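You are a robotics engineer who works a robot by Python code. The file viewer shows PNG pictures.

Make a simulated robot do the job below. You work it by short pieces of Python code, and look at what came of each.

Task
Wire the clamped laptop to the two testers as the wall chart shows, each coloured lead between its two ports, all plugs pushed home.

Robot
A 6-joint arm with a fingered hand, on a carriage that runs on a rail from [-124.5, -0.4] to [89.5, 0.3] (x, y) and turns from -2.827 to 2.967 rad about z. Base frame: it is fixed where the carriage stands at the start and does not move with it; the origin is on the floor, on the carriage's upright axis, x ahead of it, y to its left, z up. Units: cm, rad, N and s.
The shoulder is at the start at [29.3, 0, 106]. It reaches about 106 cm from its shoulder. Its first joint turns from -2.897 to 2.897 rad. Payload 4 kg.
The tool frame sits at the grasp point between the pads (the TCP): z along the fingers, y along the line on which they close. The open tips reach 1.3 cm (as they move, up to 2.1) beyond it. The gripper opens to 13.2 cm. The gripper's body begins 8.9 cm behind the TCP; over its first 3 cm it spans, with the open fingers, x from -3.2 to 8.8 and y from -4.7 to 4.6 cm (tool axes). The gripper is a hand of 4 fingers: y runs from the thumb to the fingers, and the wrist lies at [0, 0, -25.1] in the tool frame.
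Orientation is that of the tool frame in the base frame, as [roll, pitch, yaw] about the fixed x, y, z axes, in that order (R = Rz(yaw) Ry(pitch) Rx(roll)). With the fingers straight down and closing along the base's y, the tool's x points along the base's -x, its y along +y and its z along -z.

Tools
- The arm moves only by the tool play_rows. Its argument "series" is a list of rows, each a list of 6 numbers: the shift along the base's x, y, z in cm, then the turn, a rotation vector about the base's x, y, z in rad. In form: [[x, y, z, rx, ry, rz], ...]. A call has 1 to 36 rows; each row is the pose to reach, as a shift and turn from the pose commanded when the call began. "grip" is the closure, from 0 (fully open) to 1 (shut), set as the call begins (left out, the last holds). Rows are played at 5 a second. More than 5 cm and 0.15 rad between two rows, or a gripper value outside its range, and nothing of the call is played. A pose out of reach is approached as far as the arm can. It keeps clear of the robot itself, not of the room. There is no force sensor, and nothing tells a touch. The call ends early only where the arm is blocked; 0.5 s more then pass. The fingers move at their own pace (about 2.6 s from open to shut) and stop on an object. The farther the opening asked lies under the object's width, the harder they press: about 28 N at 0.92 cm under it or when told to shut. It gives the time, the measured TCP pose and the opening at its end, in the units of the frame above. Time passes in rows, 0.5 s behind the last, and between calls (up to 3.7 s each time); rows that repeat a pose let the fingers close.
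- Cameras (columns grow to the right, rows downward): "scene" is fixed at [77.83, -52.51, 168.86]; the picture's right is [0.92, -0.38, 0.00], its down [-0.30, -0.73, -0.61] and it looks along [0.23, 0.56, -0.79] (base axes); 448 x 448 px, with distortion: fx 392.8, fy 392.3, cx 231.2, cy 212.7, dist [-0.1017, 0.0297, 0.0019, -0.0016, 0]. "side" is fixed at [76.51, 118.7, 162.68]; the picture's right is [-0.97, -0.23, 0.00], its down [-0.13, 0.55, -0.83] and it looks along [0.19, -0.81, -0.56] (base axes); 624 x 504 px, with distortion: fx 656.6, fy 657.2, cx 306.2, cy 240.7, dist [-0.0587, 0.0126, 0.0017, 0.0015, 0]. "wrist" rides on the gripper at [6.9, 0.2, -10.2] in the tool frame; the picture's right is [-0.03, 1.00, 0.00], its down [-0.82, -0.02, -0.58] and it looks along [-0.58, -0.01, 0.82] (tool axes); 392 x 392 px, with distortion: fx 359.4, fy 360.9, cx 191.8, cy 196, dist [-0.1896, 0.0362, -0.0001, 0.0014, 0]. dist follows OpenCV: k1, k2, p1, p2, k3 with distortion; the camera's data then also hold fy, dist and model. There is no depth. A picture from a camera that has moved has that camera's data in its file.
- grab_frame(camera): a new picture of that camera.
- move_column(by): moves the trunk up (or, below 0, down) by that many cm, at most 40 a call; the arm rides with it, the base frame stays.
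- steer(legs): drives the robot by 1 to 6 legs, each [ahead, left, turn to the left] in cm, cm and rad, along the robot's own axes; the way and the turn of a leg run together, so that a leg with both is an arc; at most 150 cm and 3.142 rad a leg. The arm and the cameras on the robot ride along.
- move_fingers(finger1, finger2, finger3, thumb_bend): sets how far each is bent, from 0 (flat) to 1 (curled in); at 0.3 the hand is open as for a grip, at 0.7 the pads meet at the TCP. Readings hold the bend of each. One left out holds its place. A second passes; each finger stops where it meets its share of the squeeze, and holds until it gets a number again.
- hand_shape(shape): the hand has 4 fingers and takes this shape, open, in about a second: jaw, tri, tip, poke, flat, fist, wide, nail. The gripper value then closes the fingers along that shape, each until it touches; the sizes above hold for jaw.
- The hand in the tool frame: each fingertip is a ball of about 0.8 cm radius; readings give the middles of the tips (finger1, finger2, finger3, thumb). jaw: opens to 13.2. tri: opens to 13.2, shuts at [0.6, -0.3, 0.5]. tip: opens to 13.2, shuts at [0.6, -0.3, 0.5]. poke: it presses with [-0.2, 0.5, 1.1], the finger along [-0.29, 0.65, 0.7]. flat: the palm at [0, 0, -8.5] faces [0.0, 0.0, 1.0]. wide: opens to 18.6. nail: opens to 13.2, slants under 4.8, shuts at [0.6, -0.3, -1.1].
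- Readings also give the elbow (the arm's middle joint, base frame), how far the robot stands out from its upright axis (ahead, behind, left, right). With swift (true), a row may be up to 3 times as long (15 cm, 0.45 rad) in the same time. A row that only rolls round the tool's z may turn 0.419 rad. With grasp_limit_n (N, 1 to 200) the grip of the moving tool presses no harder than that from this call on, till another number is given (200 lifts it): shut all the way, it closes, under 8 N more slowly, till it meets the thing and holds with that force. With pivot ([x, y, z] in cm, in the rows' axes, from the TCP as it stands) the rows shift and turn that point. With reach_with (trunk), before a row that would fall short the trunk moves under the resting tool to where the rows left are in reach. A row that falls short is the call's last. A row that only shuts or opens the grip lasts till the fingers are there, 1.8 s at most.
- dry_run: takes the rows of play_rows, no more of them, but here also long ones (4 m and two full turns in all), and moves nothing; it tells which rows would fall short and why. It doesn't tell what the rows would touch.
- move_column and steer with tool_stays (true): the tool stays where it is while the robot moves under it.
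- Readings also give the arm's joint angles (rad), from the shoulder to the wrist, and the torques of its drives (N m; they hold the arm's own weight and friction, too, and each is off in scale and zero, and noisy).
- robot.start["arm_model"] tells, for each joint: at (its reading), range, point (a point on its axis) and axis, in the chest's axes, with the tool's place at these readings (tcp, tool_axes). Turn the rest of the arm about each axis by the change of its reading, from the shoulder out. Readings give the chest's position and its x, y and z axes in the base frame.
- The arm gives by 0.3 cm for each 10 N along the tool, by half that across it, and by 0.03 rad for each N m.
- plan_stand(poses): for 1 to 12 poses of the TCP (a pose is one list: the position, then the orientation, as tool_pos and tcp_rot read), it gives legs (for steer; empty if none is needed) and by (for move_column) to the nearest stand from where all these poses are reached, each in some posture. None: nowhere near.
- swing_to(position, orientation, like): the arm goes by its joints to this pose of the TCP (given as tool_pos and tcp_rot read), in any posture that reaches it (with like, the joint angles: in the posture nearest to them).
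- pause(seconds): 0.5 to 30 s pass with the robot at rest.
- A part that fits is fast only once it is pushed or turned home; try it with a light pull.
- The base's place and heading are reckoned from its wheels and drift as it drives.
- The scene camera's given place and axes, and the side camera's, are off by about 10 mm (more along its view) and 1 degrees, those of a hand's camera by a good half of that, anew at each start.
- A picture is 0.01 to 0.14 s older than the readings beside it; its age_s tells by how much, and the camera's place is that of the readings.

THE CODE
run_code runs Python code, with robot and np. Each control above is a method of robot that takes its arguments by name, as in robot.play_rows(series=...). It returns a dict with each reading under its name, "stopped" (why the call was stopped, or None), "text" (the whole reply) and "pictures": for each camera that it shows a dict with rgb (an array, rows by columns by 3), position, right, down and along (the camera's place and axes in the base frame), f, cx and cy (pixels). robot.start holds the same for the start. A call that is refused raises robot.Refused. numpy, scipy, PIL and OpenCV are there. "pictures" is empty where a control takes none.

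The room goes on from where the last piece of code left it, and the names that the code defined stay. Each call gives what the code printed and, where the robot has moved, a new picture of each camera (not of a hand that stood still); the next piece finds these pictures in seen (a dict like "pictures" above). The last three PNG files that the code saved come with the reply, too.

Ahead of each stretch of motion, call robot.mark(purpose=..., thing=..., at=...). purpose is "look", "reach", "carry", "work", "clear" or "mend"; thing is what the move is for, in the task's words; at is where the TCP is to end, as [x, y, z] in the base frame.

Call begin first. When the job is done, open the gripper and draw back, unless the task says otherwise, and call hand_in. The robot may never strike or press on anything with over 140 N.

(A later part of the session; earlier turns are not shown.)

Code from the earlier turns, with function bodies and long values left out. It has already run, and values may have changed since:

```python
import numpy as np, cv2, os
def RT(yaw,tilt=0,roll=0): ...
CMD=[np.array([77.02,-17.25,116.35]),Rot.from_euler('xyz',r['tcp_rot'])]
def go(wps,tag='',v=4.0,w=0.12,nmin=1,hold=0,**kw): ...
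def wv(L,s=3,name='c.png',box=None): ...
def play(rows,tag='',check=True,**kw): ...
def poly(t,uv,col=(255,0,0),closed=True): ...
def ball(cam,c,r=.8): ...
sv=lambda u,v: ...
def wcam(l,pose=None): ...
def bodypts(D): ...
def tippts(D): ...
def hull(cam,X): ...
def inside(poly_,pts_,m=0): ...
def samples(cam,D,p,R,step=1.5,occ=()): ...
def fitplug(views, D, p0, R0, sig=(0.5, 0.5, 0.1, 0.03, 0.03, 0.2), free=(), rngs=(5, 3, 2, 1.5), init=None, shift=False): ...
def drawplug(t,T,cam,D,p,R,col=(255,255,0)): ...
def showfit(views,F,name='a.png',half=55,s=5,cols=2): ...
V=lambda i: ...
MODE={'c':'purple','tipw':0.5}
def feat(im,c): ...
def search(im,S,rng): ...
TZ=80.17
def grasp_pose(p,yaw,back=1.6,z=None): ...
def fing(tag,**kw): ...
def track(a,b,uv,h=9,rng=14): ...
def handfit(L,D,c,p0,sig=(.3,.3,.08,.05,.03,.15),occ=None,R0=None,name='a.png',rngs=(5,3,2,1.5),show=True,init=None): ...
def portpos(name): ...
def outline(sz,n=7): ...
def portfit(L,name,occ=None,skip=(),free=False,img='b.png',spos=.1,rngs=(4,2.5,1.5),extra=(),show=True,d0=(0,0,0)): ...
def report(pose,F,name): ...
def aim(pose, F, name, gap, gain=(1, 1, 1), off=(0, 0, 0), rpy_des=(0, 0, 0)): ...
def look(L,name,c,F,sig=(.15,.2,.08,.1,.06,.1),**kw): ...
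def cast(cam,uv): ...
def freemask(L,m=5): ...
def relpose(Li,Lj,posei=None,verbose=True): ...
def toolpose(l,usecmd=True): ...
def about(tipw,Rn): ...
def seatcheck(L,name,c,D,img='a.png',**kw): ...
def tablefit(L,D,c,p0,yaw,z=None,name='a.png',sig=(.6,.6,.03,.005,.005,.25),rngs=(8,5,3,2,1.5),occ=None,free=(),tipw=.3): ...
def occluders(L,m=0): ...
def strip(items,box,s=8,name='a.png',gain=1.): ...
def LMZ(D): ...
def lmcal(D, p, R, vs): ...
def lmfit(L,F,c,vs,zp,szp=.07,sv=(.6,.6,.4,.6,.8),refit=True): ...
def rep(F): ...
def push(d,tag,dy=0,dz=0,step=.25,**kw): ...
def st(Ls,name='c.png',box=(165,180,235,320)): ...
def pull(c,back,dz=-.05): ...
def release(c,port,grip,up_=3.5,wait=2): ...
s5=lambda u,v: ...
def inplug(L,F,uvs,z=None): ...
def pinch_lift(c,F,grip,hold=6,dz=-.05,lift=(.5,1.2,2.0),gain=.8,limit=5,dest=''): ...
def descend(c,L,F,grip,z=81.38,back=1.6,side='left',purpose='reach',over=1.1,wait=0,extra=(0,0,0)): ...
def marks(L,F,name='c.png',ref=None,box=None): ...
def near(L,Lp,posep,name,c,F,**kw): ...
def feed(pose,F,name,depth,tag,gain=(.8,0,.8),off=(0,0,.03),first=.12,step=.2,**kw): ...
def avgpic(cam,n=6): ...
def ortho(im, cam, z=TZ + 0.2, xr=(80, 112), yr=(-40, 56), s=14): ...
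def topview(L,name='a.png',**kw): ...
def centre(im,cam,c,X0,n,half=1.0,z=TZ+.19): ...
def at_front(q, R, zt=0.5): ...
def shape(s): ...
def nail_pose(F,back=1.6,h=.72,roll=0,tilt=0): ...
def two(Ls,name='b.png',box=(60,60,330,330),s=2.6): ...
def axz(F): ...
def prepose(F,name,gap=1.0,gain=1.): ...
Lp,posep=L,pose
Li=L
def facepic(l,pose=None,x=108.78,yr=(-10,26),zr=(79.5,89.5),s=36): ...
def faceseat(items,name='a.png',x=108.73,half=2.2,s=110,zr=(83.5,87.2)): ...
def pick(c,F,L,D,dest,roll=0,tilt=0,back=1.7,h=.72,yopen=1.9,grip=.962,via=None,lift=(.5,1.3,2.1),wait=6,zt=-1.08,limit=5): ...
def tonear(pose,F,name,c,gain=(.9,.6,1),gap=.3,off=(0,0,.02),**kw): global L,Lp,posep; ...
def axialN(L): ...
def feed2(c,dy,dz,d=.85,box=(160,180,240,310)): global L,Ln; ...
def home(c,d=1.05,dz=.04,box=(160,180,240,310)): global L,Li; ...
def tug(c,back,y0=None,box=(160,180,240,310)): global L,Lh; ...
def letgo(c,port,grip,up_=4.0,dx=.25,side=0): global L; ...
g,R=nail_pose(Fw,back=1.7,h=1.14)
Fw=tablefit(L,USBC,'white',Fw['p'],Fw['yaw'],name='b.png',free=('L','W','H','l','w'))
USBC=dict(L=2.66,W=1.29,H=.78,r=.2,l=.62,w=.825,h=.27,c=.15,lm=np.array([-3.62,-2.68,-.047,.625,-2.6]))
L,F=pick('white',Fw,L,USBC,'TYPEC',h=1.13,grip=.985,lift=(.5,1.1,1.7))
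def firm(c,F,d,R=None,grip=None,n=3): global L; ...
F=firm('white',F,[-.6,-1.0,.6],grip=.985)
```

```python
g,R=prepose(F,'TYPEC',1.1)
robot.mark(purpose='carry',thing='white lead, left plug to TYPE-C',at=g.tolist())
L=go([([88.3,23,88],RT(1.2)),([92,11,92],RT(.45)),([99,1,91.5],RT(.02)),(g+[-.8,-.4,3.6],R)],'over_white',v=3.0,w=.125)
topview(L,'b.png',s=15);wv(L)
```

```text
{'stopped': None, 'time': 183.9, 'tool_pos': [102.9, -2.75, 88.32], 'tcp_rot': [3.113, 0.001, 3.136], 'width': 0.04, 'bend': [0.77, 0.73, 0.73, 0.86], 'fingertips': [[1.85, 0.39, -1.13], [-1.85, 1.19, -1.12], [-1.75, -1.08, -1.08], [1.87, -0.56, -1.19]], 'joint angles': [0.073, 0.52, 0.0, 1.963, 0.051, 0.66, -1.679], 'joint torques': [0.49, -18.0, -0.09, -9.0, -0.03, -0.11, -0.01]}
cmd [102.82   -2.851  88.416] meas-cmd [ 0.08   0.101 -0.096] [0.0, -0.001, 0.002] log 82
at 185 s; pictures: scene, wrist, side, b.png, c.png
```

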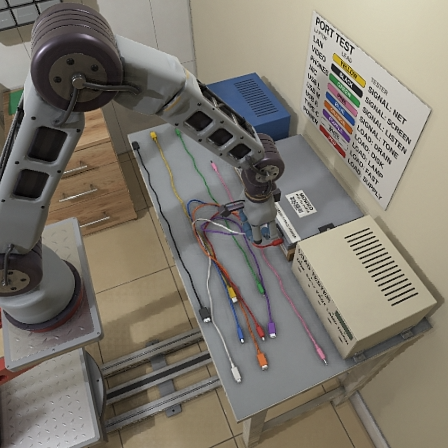

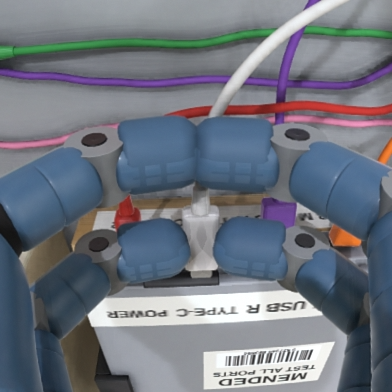

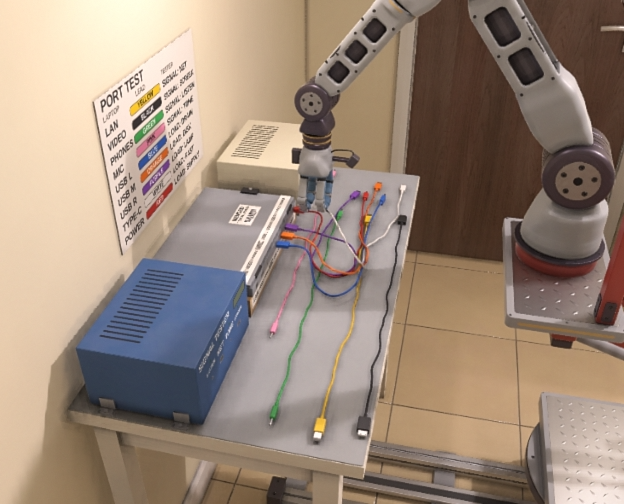

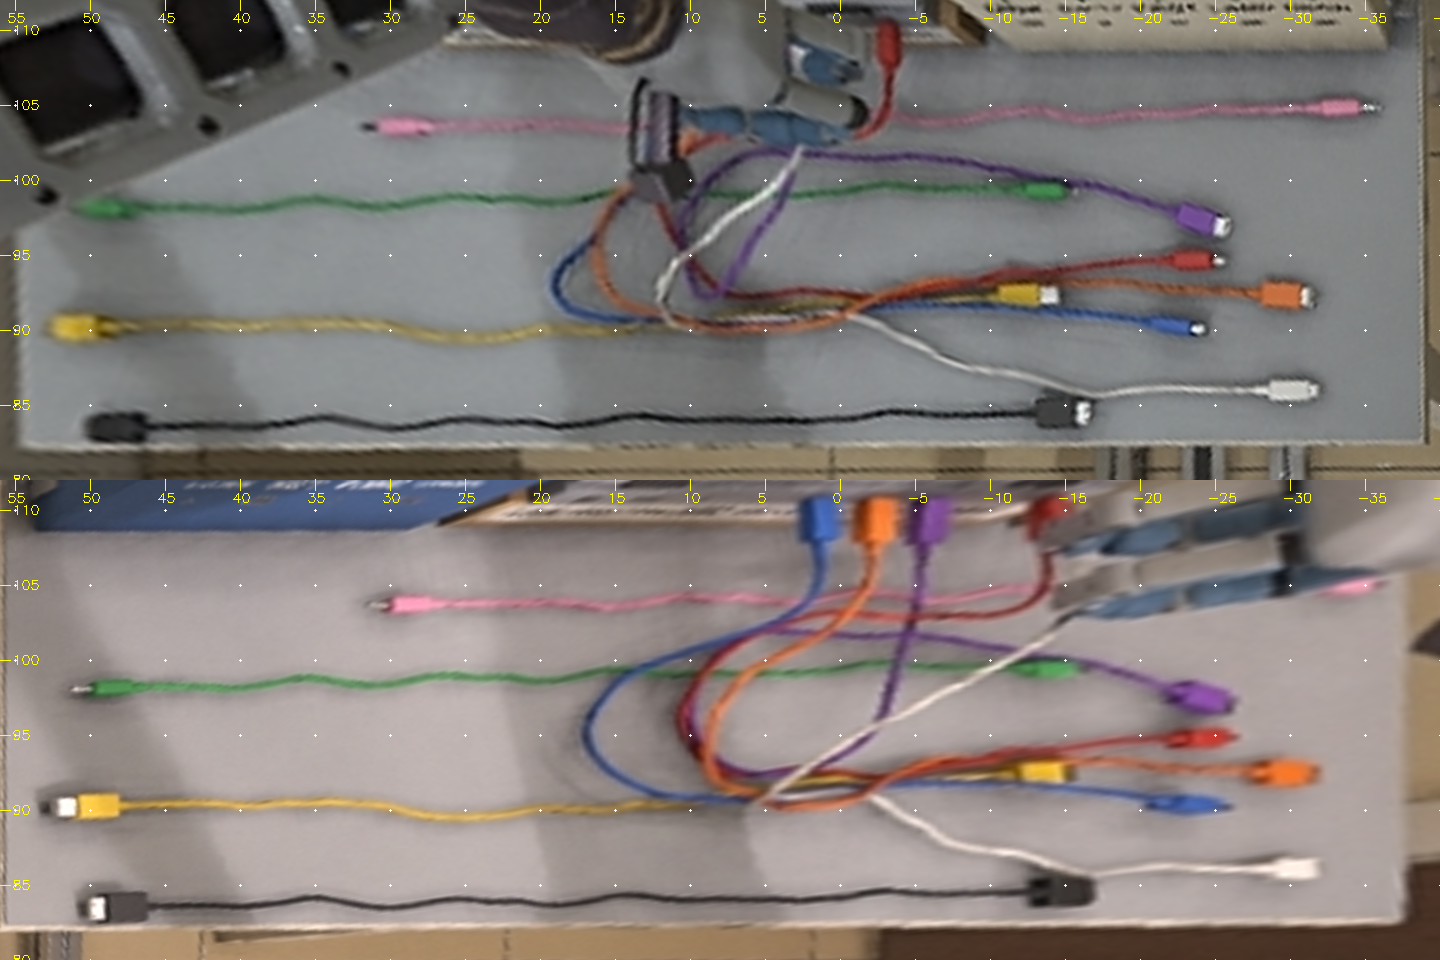

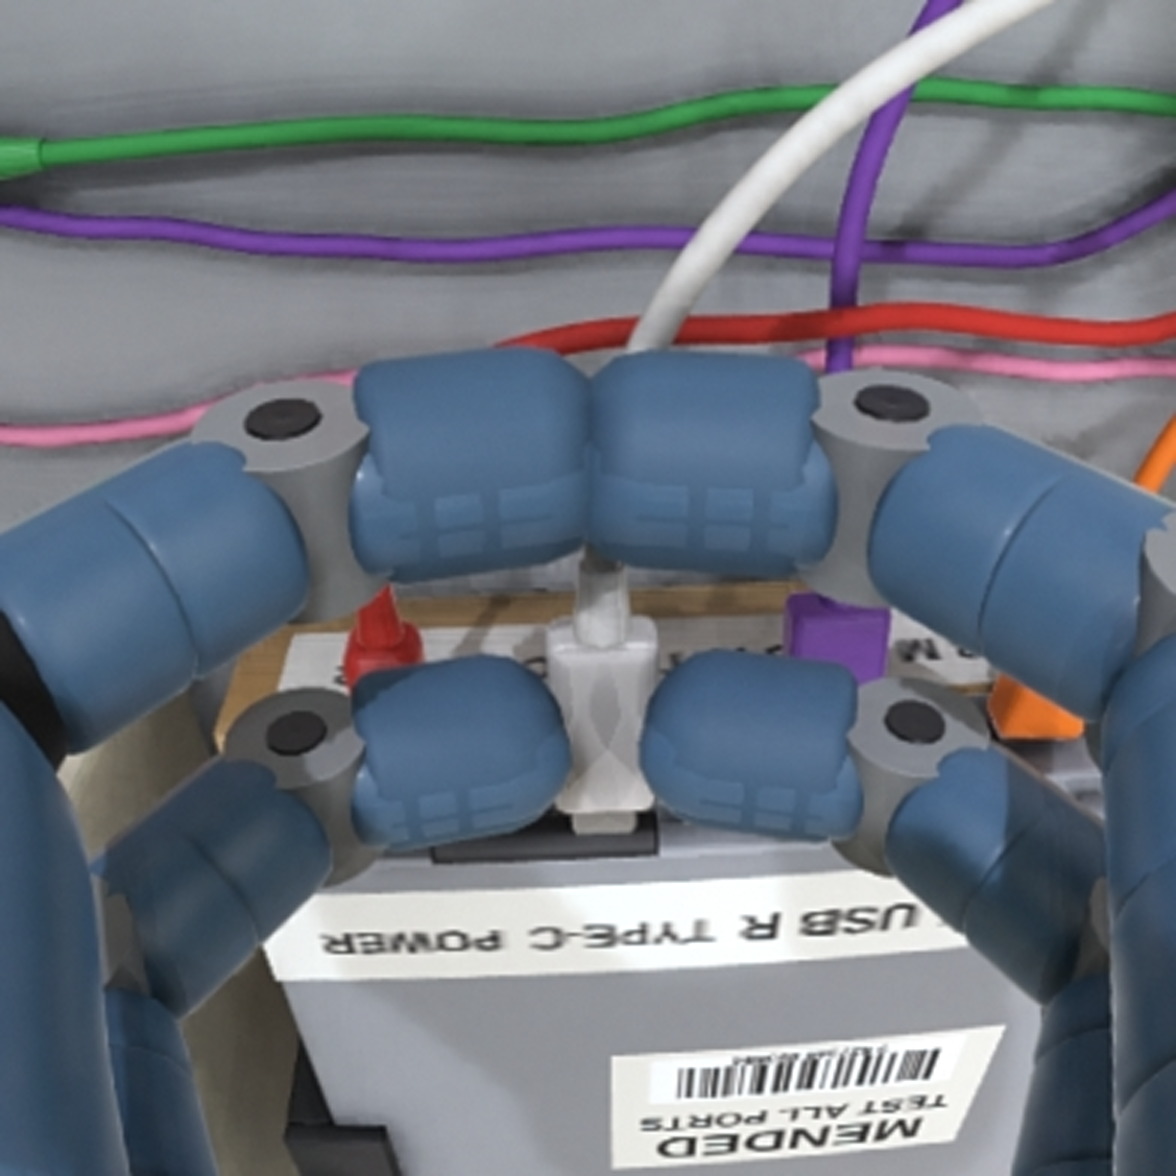

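```python
MODE['tipw']=.3;F=handfit(L,USBC,'white',F['p'],sig=(.1,.3,.08,.15,.06,.1),occ=occluders(L),R0=F['R']);print(axz(F))
g,R=prepose(F,'TYPEC',1.1)
L=go([(g+[-.25,-.1,1.2],R),(g,R)],'pre_white',v=1.5)
pose,F=look(L,'TYPEC','white',F,skip=('USBR','POWER','USBM','USBL'));print(axz(F));wv(L)
```

```text
in hand p [-3.387  0.029 -0.41 ] rpy(level hand) [-0.047  0.003 -0.006] sd [0.052 0.012 0.049 0.03  0.019 0.006] rms 0.23
-0.41420326979884026
{'stopped': None, 'time': 186.2, 'tool_pos': [103.55, -2.42, 84.89], 'tcp_rot': [3.11, 0.003, -3.138], 'width': 0.04, 'bend': [0.77, 0.73, 0.73, 0.86], 'fingertips': [[1.85, 0.39, -1.13], [-1.85, 1.19, -1.12], [-1.75, -1.08, -1.08], [1.87, -0.56, -1.19]], 'joint angles': [0.065, 0.593, 0.0, 1.951, 0.052, 0.597, -1.681], 'joint torques': [-0.34, -19.94, -0.38, -9.03, -0.03, -0.34, 0.0]}
cmd [103.623  -2.485  84.862] meas-cmd [-0.073  0.065  0.028] [-0.001, -0.003, -0.002] log 83
in hand p [-3.443  0.03  -0.375] rpy(level hand) [-0.036 -0.025 -0.002] sd [0.055 0.017 0.045 0.029 0.024 0.008] rms 0.18
port fit: tool [103.501  -2.412  84.893] shift [-0.035  0.033 -0.058] sd [0.075 0.015 0.061] rot [0. 0. 0.] dsize [ 0.004 -0.006] n 22 rms 0.21
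tip - port [-1.168  0.068  0.052] plug rpy [-0.006 -0.027  0.   ] body front - face -1.79
-0.33436818115582373
at 186 s; pictures: scene, wrist, side, a.png, b.png, c.png
```

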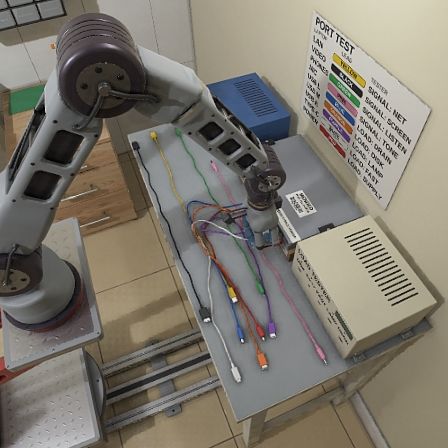

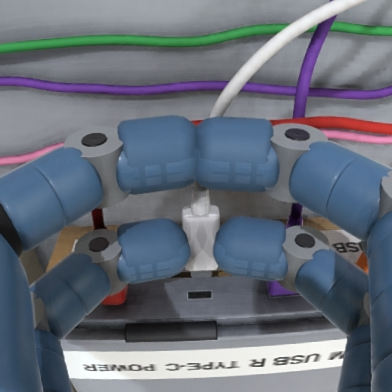

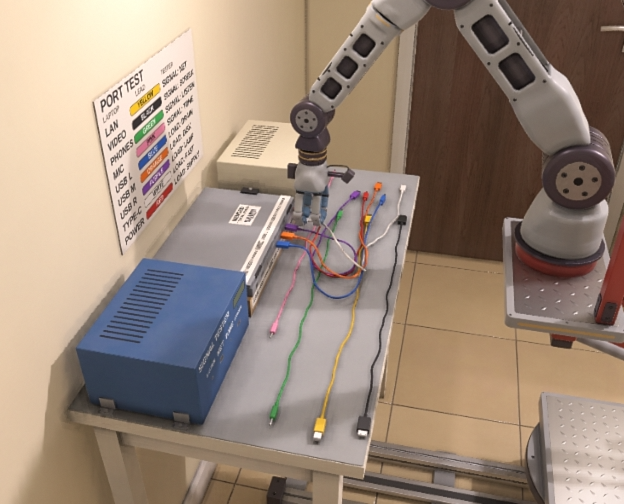

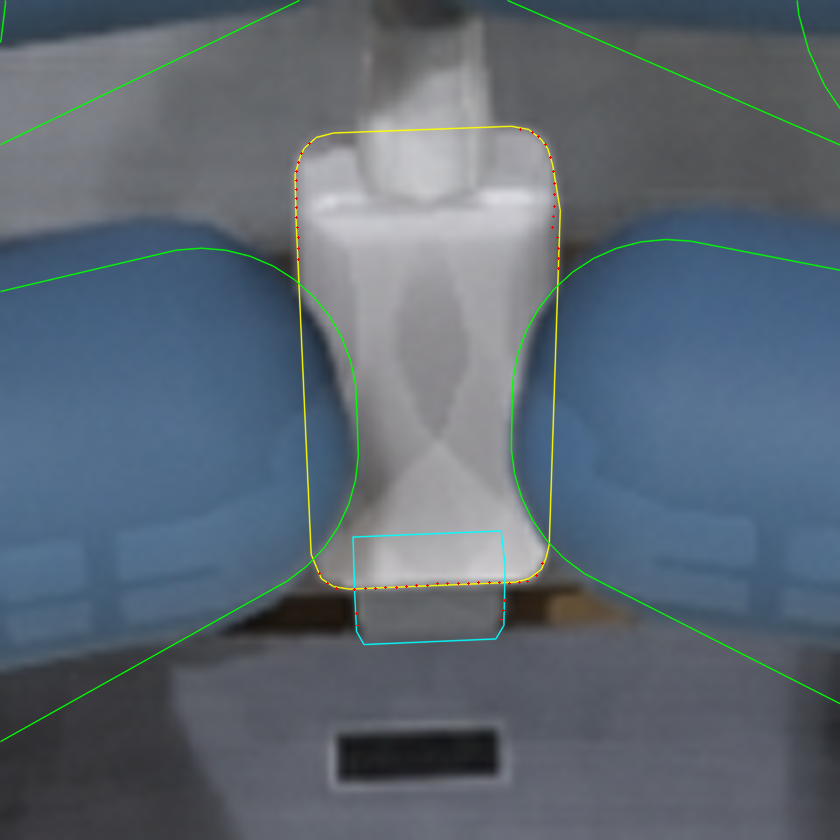

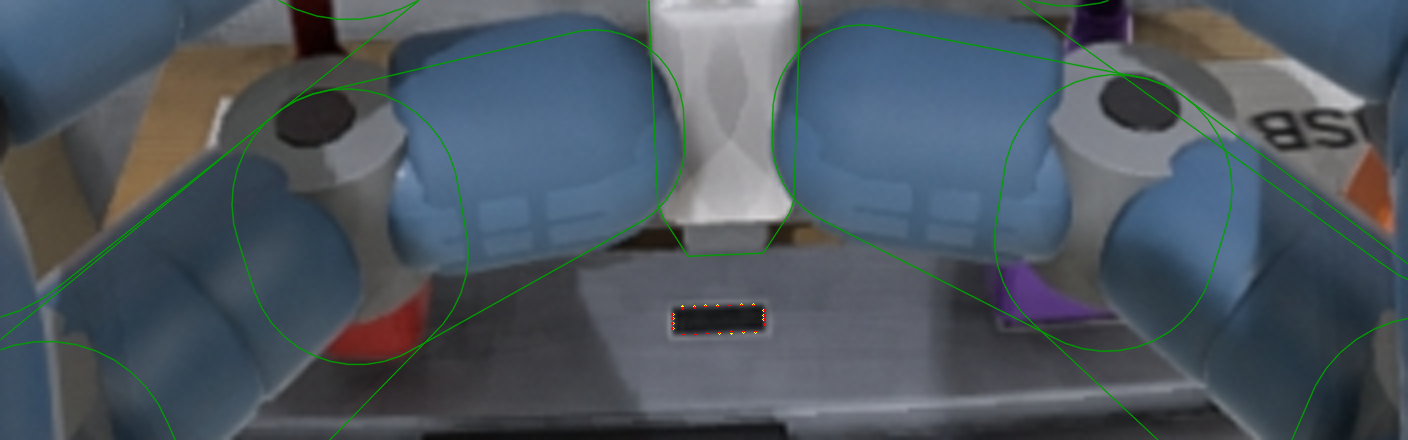

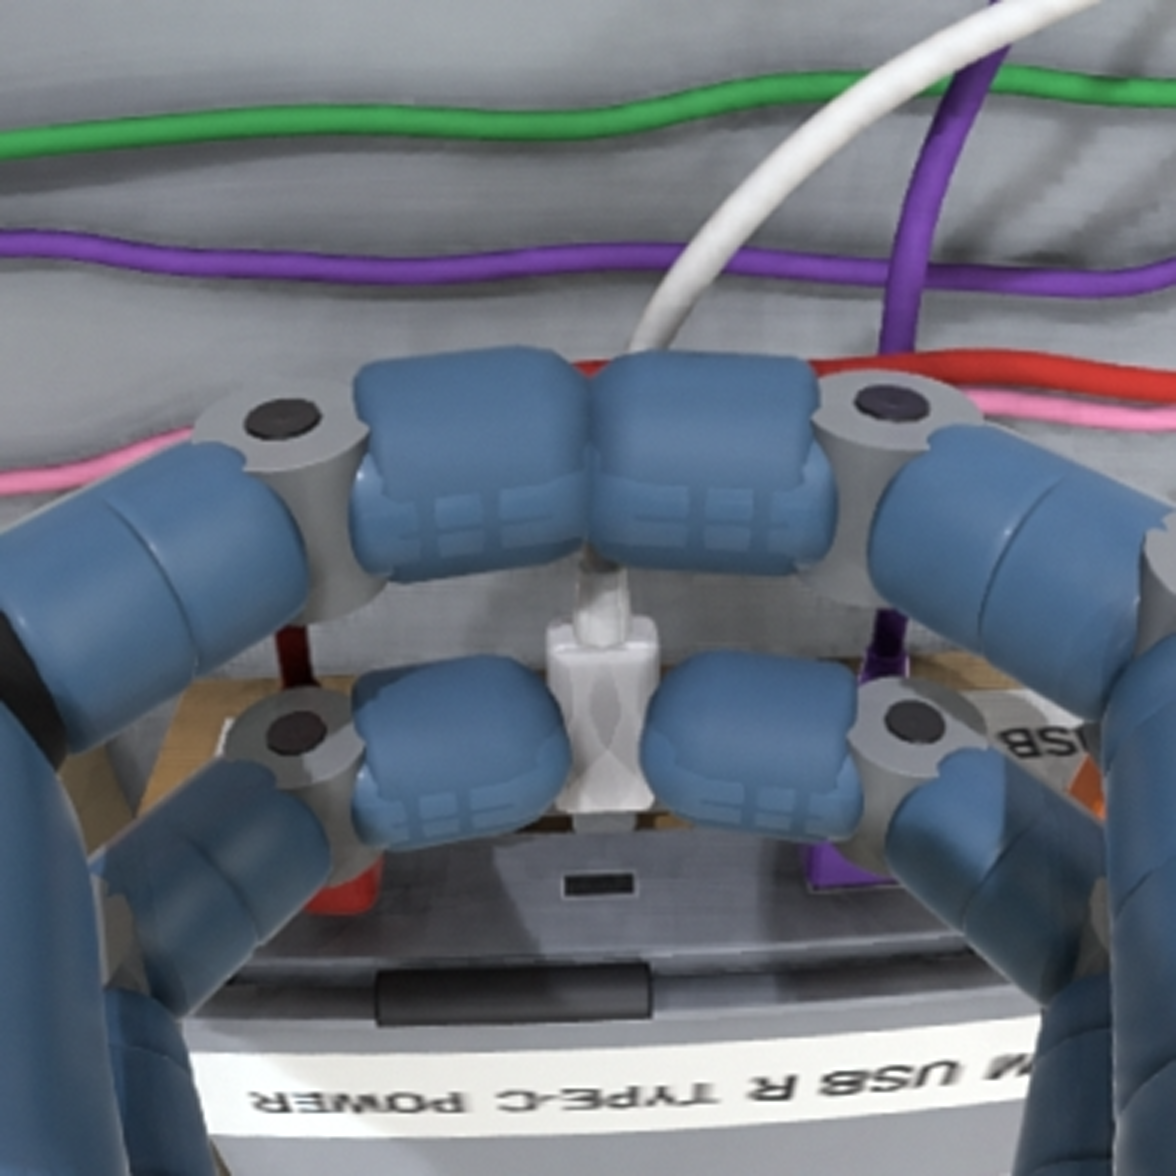

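```python
def tonear(pose,F,name,c,gain=(.9,.6,1),gap=.3,off=(0,0,.02),rpy=(0,0,0),**kw):
    global L,Lp,posep
    Lp,posep=L,pose
    p1,R1=aim(pose,F,name,gap,gain=gain,off=off,rpy_des=rpy)
    robot.mark(purpose='work',thing='%s plug into %s'%(c,name),at=(p1+[gap+F['D']['l'],0,0]).tolist())
    L=go([(p1,R1)],'near_'+c,nmin=3);MODE['tipw']=.01
    return near(L,Lp,posep,name,c,F,**kw)
pose,F=tonear(pose,F,'TYPEC','white',gain=(1,0,1),rpy=(-.03,0,0),gap=.25,off=(0,0,.04),skip=('USBR','POWER','USBM','USBL'))
```

```text
{'stopped': None, 'time': 187.1, 'tool_pos': [104.53, -2.38, 84.94], 'tcp_rot': [3.13, 0.007, -3.132], 'width': 0.04, 'bend': [0.77, 0.73, 0.73, 0.86], 'fingertips': [[1.85, 0.39, -1.13], [-1.85, 1.19, -1.12], [-1.75, -1.08, -1.08], [1.87, -0.56, -1.19]], 'joint angles': [0.054, 0.604, 0.0, 1.927, 0.019, 0.604, -1.649], 'joint torques': [-0.23, -19.34, -0.39, -9.15, 0.03, -0.34, -0.01]}
cmd [104.54  -2.56  84.85] meas-cmd [-0.01  0.18  0.09] [0.003, -0.007, 0.004] log 84
in hand p [-3.46   0.031 -0.391] rpy(level hand) [-0.01  -0.044  0.001] sd [0.022 0.019 0.02  0.029 0.014 0.009] rms 0.21
pic move [ 0.884 -0.019  0.053] [-0.018 -0.008  0.006] | read move [0.928 0.03  0.04 ] [-0.019 -0.005  0.006] n 2054 rms 0.81
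tip - port [-0.27   0.083  0.165] plug rpy [ 0.002 -0.054  0.01 ] body front - face -0.89
port fit: tool [104.437  -2.417  84.96 ] shift [-0.027 -0.002 -0.031] sd [0.076 0.016 0.066] rot [-0.  0.  0.] dsize [-0.  0.] n 11 rms 0.07
tip - port [-0.217  0.097  0.168] plug rpy [ 0.001 -0.051  0.01 ] body front - face -0.84
model marks [189.318 214.742 271.035 279.073 205.134]
at 187 s; pictures: scene, wrist, side, a.png, b.png, c.png
```

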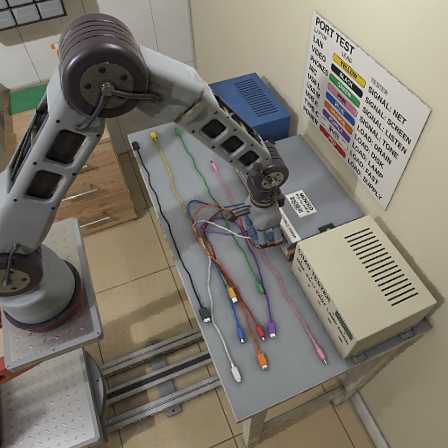

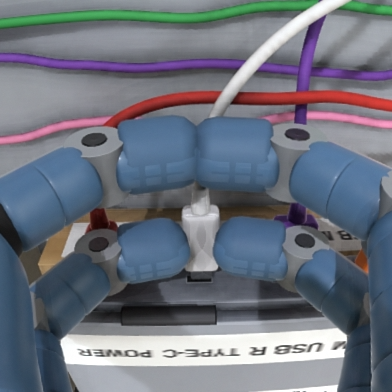

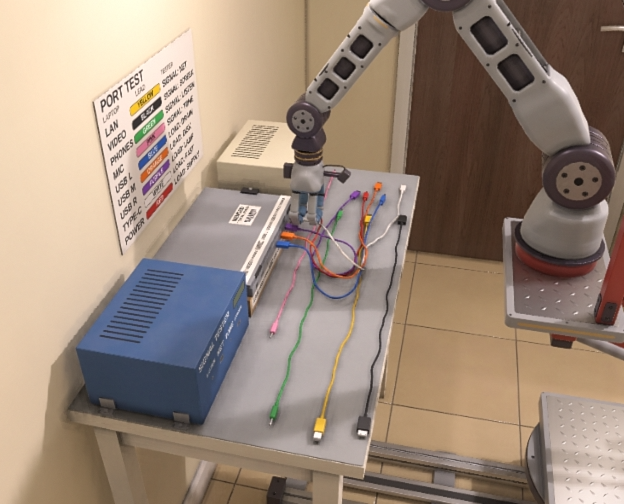

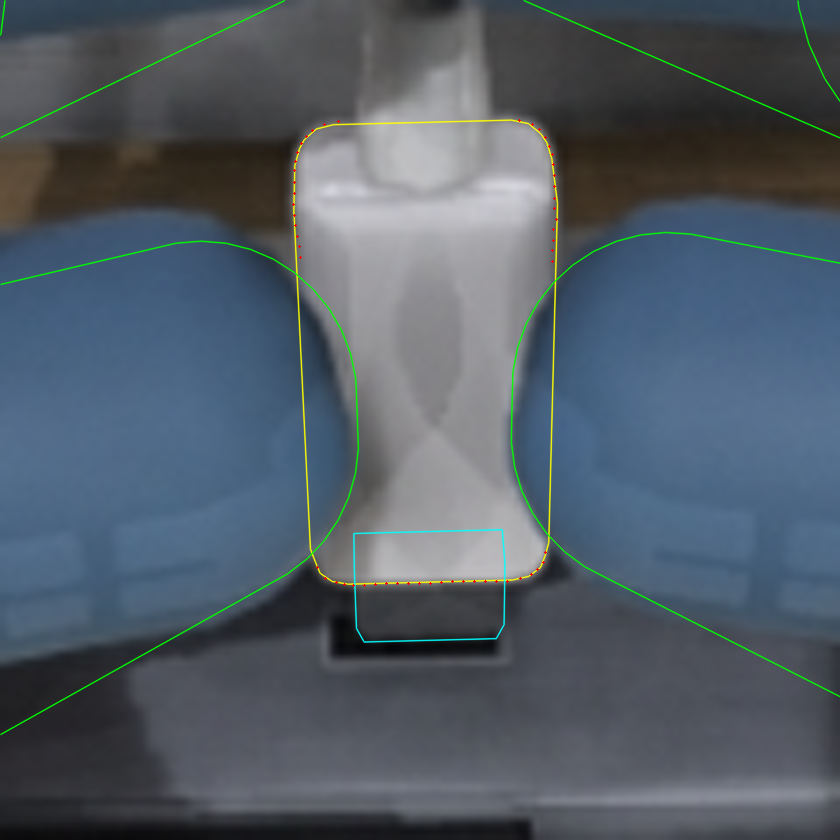

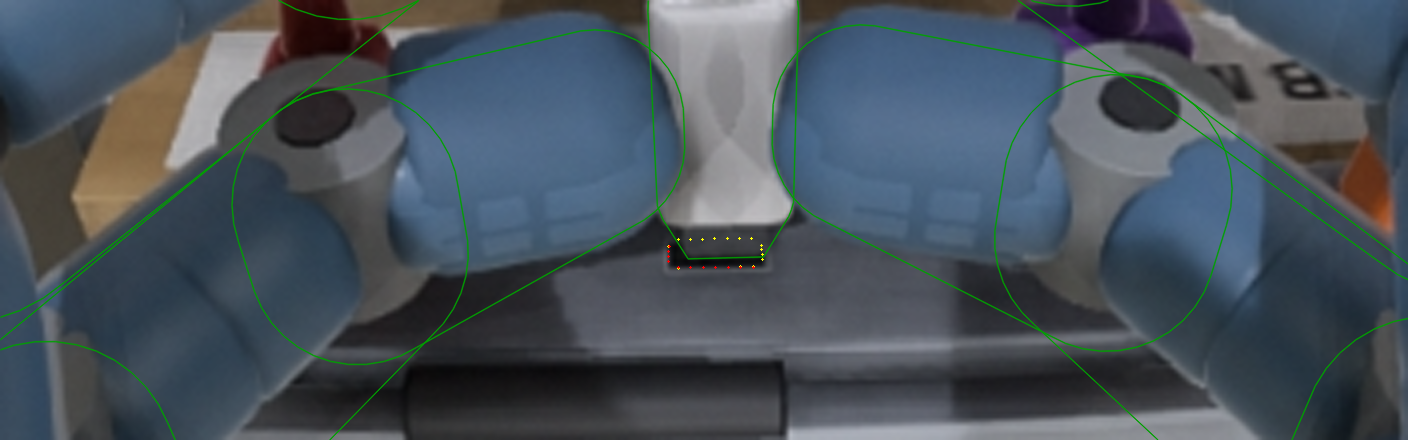

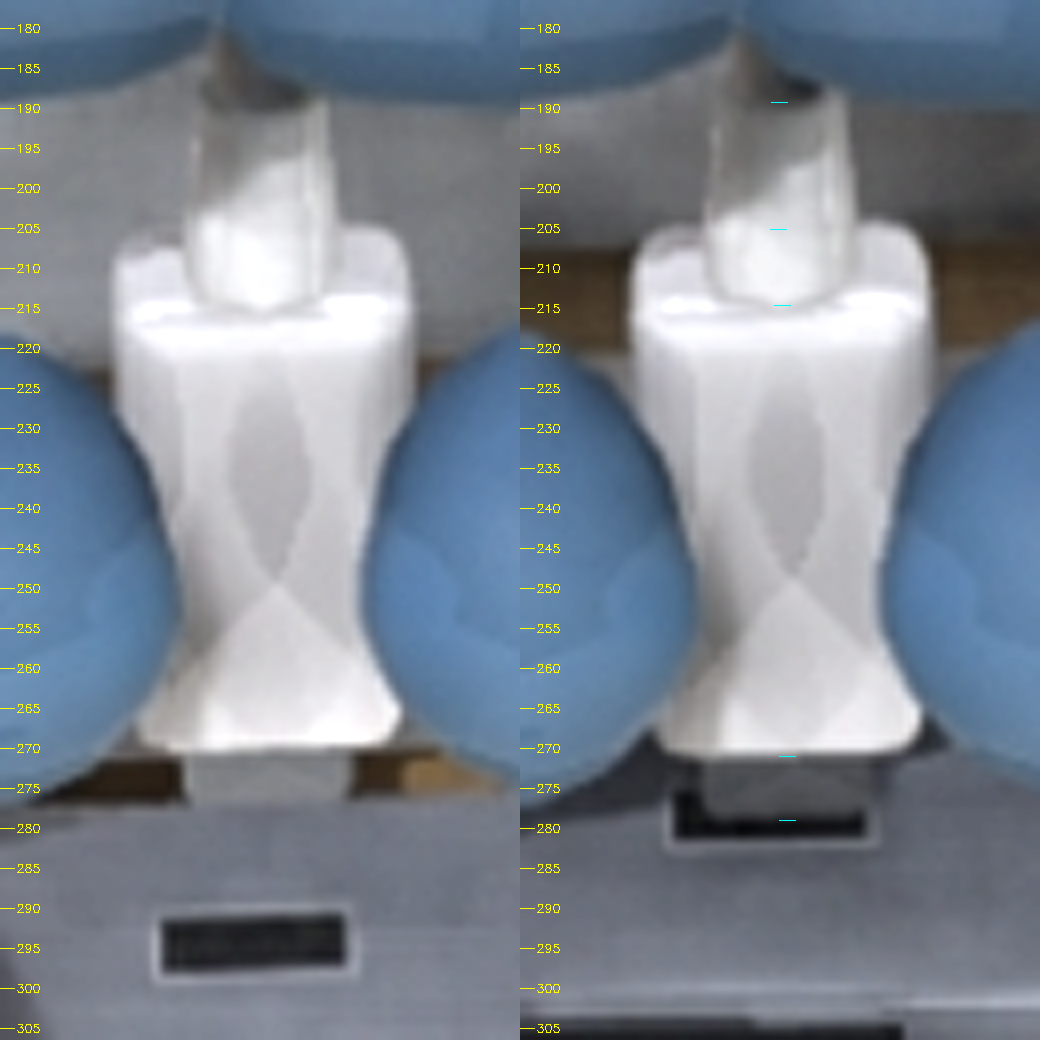

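```python
Ln=L
L=play([[0,-.09,-.11,0,0,0],[.1,-.09,-.11,0,0,0],[.3,-.09,-.11,0,0,0],[.5,-.09,-.1,0,0,0],[.68,-.09,-.09,0,0,0]],'in_white');st([Ln,L],box=(160,180,240,310));relpose(Ln,L);print('N',axialN(L))
```

```text
{'stopped': None, 'time': 188.7, 'tool_pos': [104.85, -2.55, 85.03], 'tcp_rot': [3.134, 0.004, -3.132], 'width': 0.04, 'bend': [0.77, 0.73, 0.73, 0.86], 'fingertips': [[1.85, 0.39, -1.13], [-1.85, 1.19, -1.12], [-1.75, -1.08, -1.08], [1.87, -0.56, -1.19]], 'joint angles': [0.056, 0.613, 0.0, 1.909, 0.016, 0.618, -1.648], 'joint torques': [-0.27, -18.95, -0.55, -15.52, 0.02, -2.49, 0.04]}
cmd [105.22  -2.65  84.76] meas-cmd [-0.37  0.1   0.27] [-0.001, -0.004, 0.004] log 85
pic move [ 0.351 -0.119 -0.027] [-0.002  0.002 -0.001] | read move [ 0.416 -0.143 -0.057] [-0.003  0.004 -0.   ] n 2068 rms 0.82
N 9.7265625
at 189 s; pictures: scene, wrist, side, c.png
```

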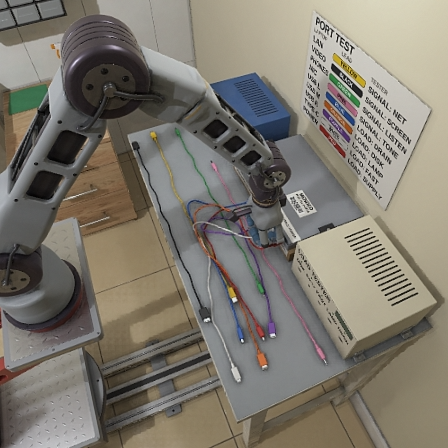

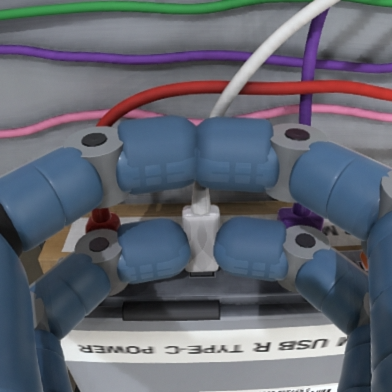

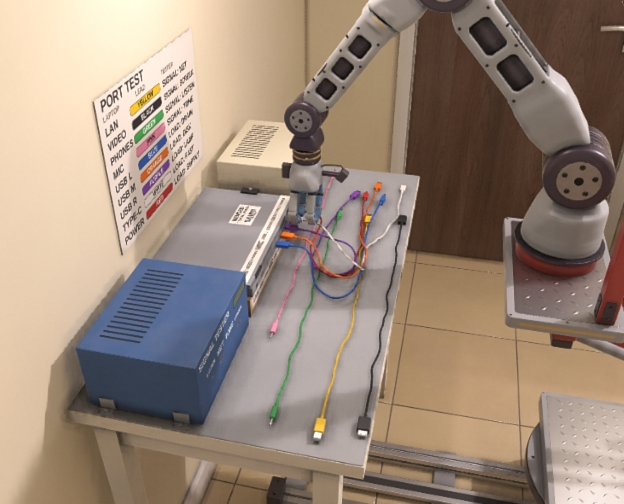

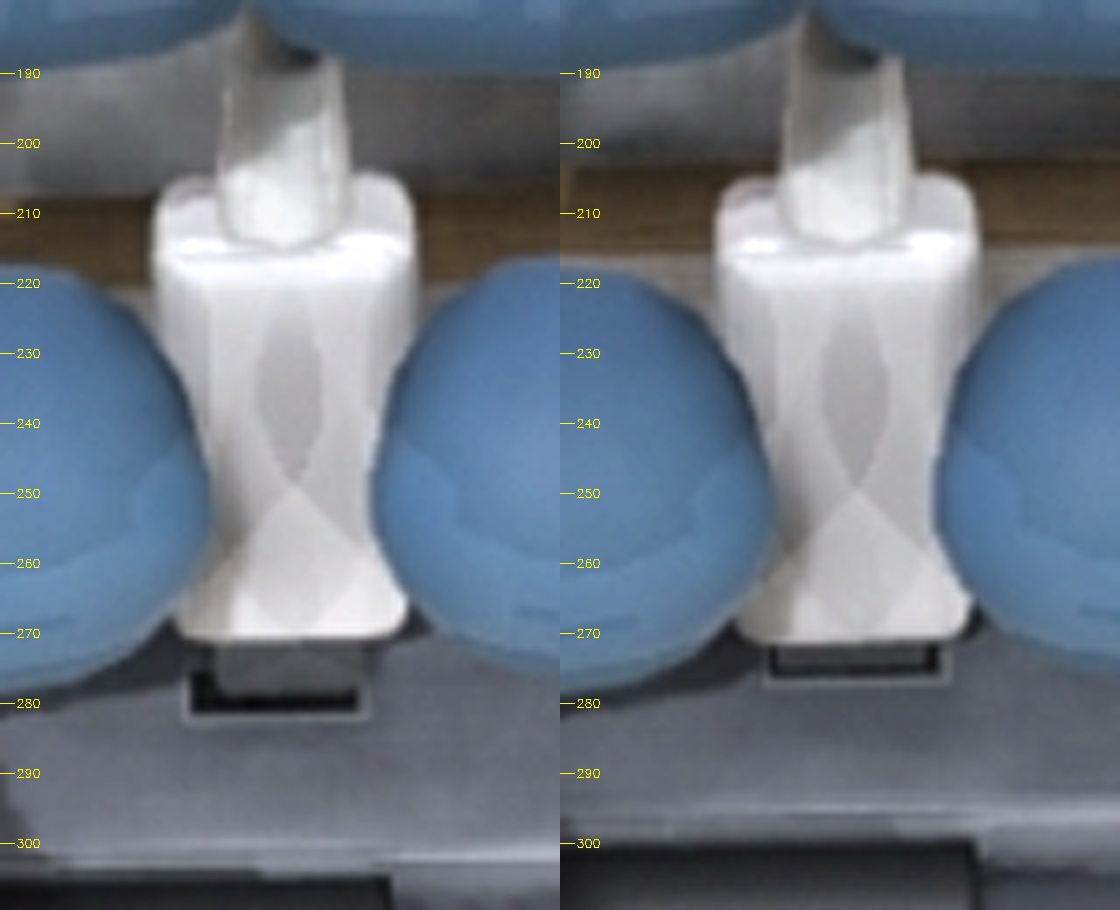

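```python
home('white',.8,dz=.1);faceseat([(Li,-2.45),(L,-2.45)])
```

```text
{'stopped': None, 'time': 189.9, 'tool_pos': [105.59, -2.49, 85.13], 'tcp_rot': [3.132, 0.0, -3.134], 'width': 0.04, 'bend': [0.77, 0.73, 0.73, 0.86], 'fingertips': [[1.85, 0.39, -1.13], [-1.85, 1.19, -1.12], [-1.75, -1.08, -1.08], [1.87, -0.56, -1.19]], 'joint angles': [0.054, 0.623, 0.0, 1.885, 0.017, 0.635, -1.648], 'joint torques': [-0.19, -19.62, -0.02, -17.02, 0.18, -2.5, -0.09]}
cmd [106.02  -2.65  84.86] meas-cmd [-0.43  0.16  0.27] [0.001, -0.0, 0.002] log 86
pic move [0.717 0.021 0.062] [0.001 0.001 0.   ] | read move [0.715 0.055 0.09 ] [ 0.002  0.003 -0.001] n 1924 rms 0.72
N 9.765625
at 190 s; pictures: scene, wrist, side, c.png, a.png
```

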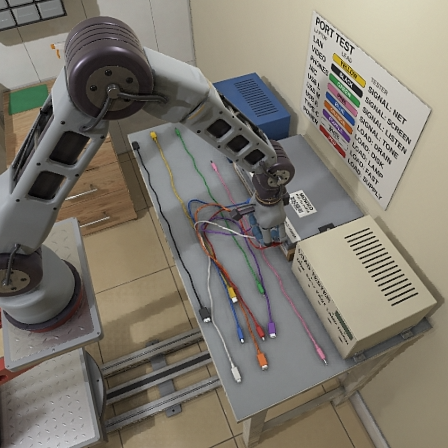

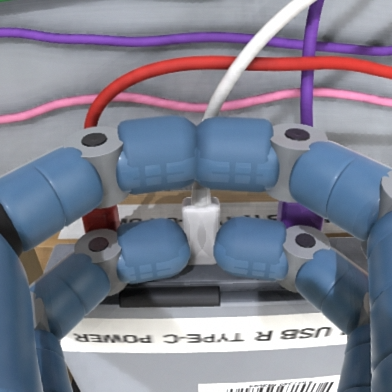

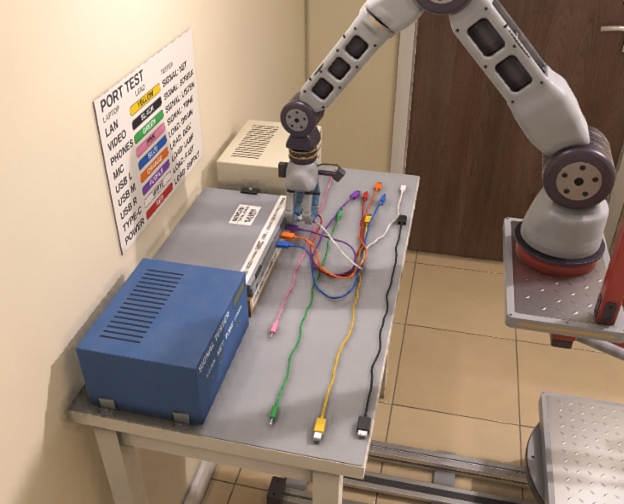

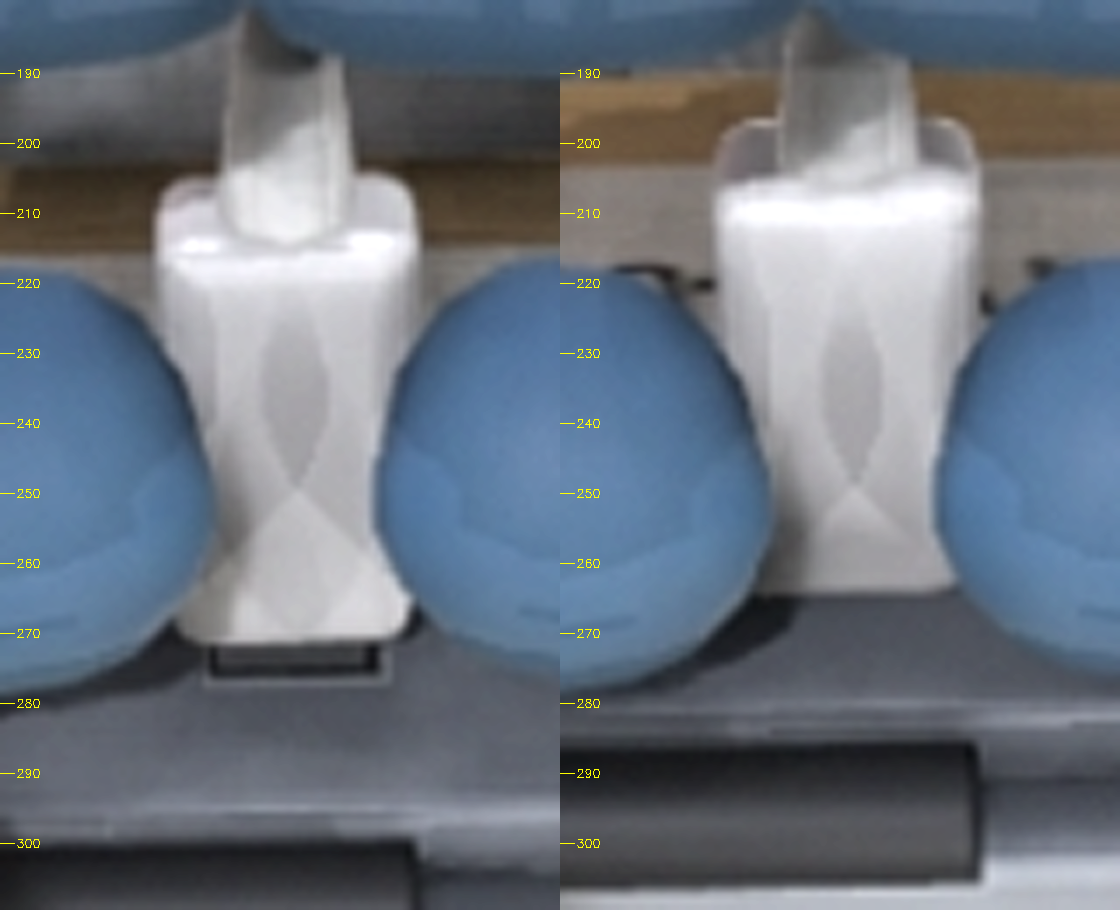

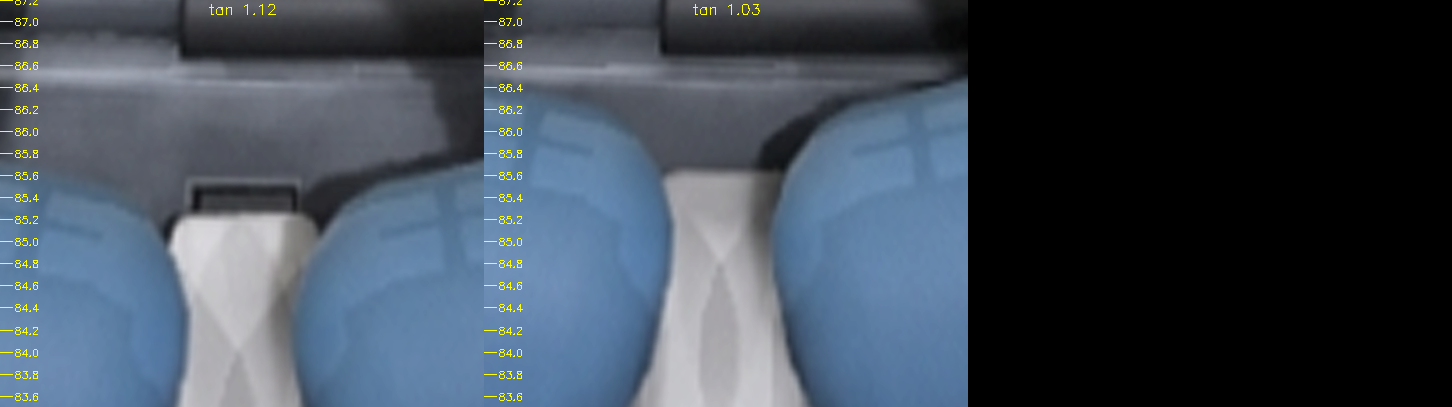

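```python
Lh=L
robot.mark(purpose='work',thing='light pull on the white plug',at=(CMD[0]+[-.7,0,.15]).tolist())
L=play([[-.3,.03,.06,0,0,0],[-.55,.06,.12,0,0,0],[-.7,.08,.15,0,0,0]],'pull_white');st([Lh,L],box=(160,180,240,310));print('N',axialN(L));faceseat([(Lh,-2.45),(L,-2.45)])
```

```text
{'stopped': None, 'time': 190.7, 'tool_pos': [105.59, -2.48, 85.15], 'tcp_rot': [3.131, 0.003, -3.134], 'width': 0.03, 'bend': [0.77, 0.73, 0.73, 0.86], 'fingertips': [[1.85, 0.39, -1.13], [-1.85, 1.19, -1.12], [-1.75, -1.08, -1.08], [1.87, -0.56, -1.19]], 'joint angles': [0.056, 0.62, 0.0, 1.89, 0.019, 0.63, -1.649], 'joint torques': [0.42, -19.3, 0.08, -5.7, 0.02, 1.15, -0.08]}
cmd [105.32  -2.57  85.01] meas-cmd [0.27 0.09 0.14] [0.002, -0.003, 0.002] log 87
N -4.4921875
at 191 s; pictures: scene, wrist, side, c.png, a.png
```

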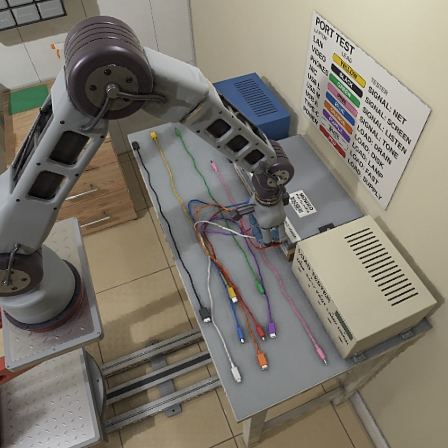

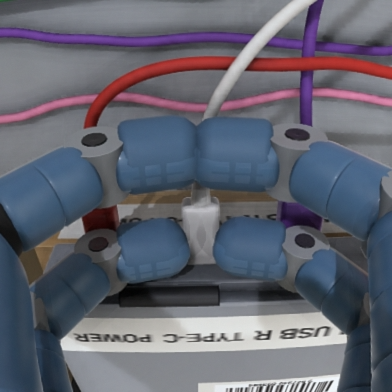

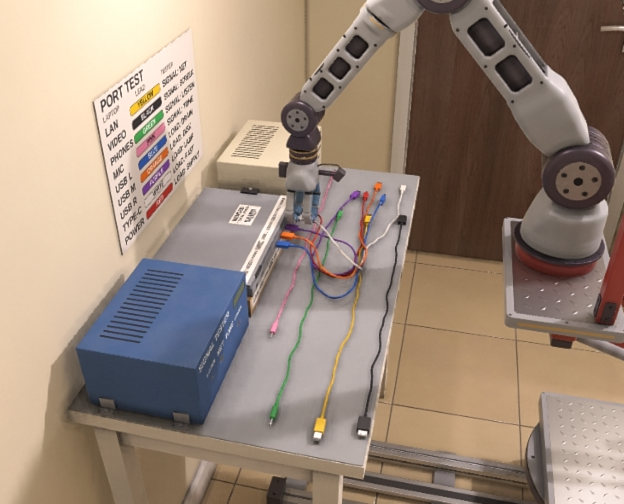

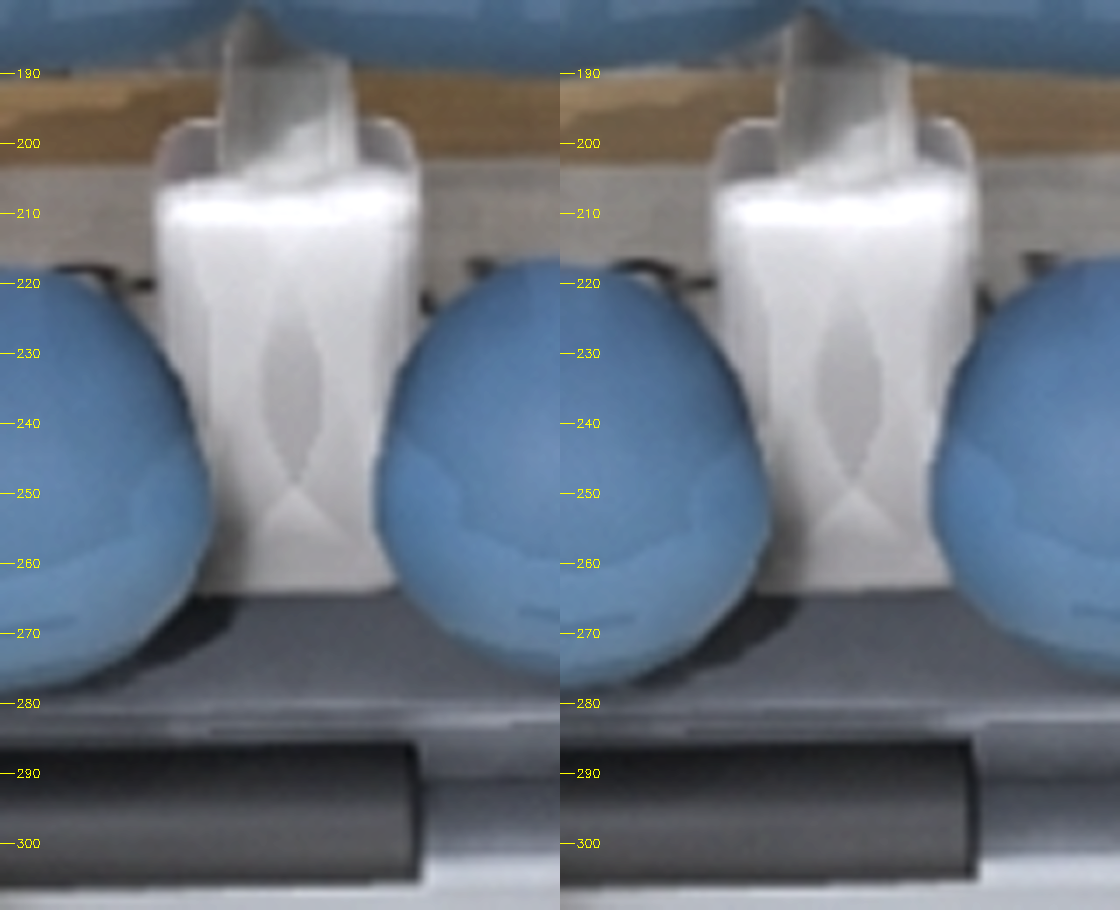

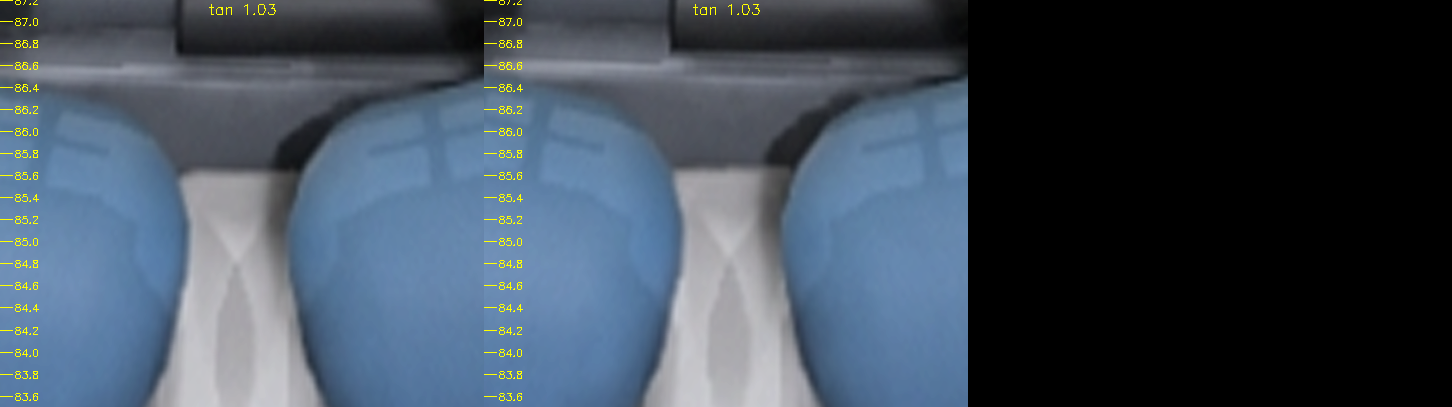

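```python
robot.mark(purpose='clear',thing='white plug in TYPE-C',at=[103.2,1.0,87.4])
d=np.array([103.0,1.0,87.4])-CMD[0];rv=(RT(0)*CMD[1].inv()).as_rotvec()
rows=[[.25,.02,.1,0,0,0]]*3+[[.25,.02,.5,0,0,0],[.1,.05,1.3,0,0,0],np.r_[-.6,.6,2.1,rv*.3],np.r_[-1.6,2.2,2.4,rv*.7],np.r_[d,rv]]
L=play(rows,'off_white',grip=.88,grasp_limit_n=200)
faceseat([(L,-2.45),(L,1.15),(L,4.75),(L,-6.05),(L,8.35)]);wv(L)
```

```text
{'stopped': None, 'time': 192.7, 'tool_pos': [102.95, 1.17, 87.42], 'tcp_rot': [3.139, -0.001, 3.141], 'width': 1.47, 'bend': [0.71, 0.71, 0.71, 0.55], 'fingertips': [[1.79, 1.58, -1.12], [-1.88, 1.66, -1.16], [-1.79, -1.6, -1.12], [1.79, -1.63, -0.93]], 'joint angles': [-0.017, 0.538, 0.0, 1.965, 0.003, 0.641, -1.557], 'joint torques': [0.22, -18.87, -0.15, -9.8, 0.09, 0.03, -0.03]}
cmd [103.    1.   87.4] meas-cmd [-0.05  0.17  0.02] [0.003, 0.001, -0.001] log 88
at 193 s; pictures: scene, wrist, side, a.png, c.png
```

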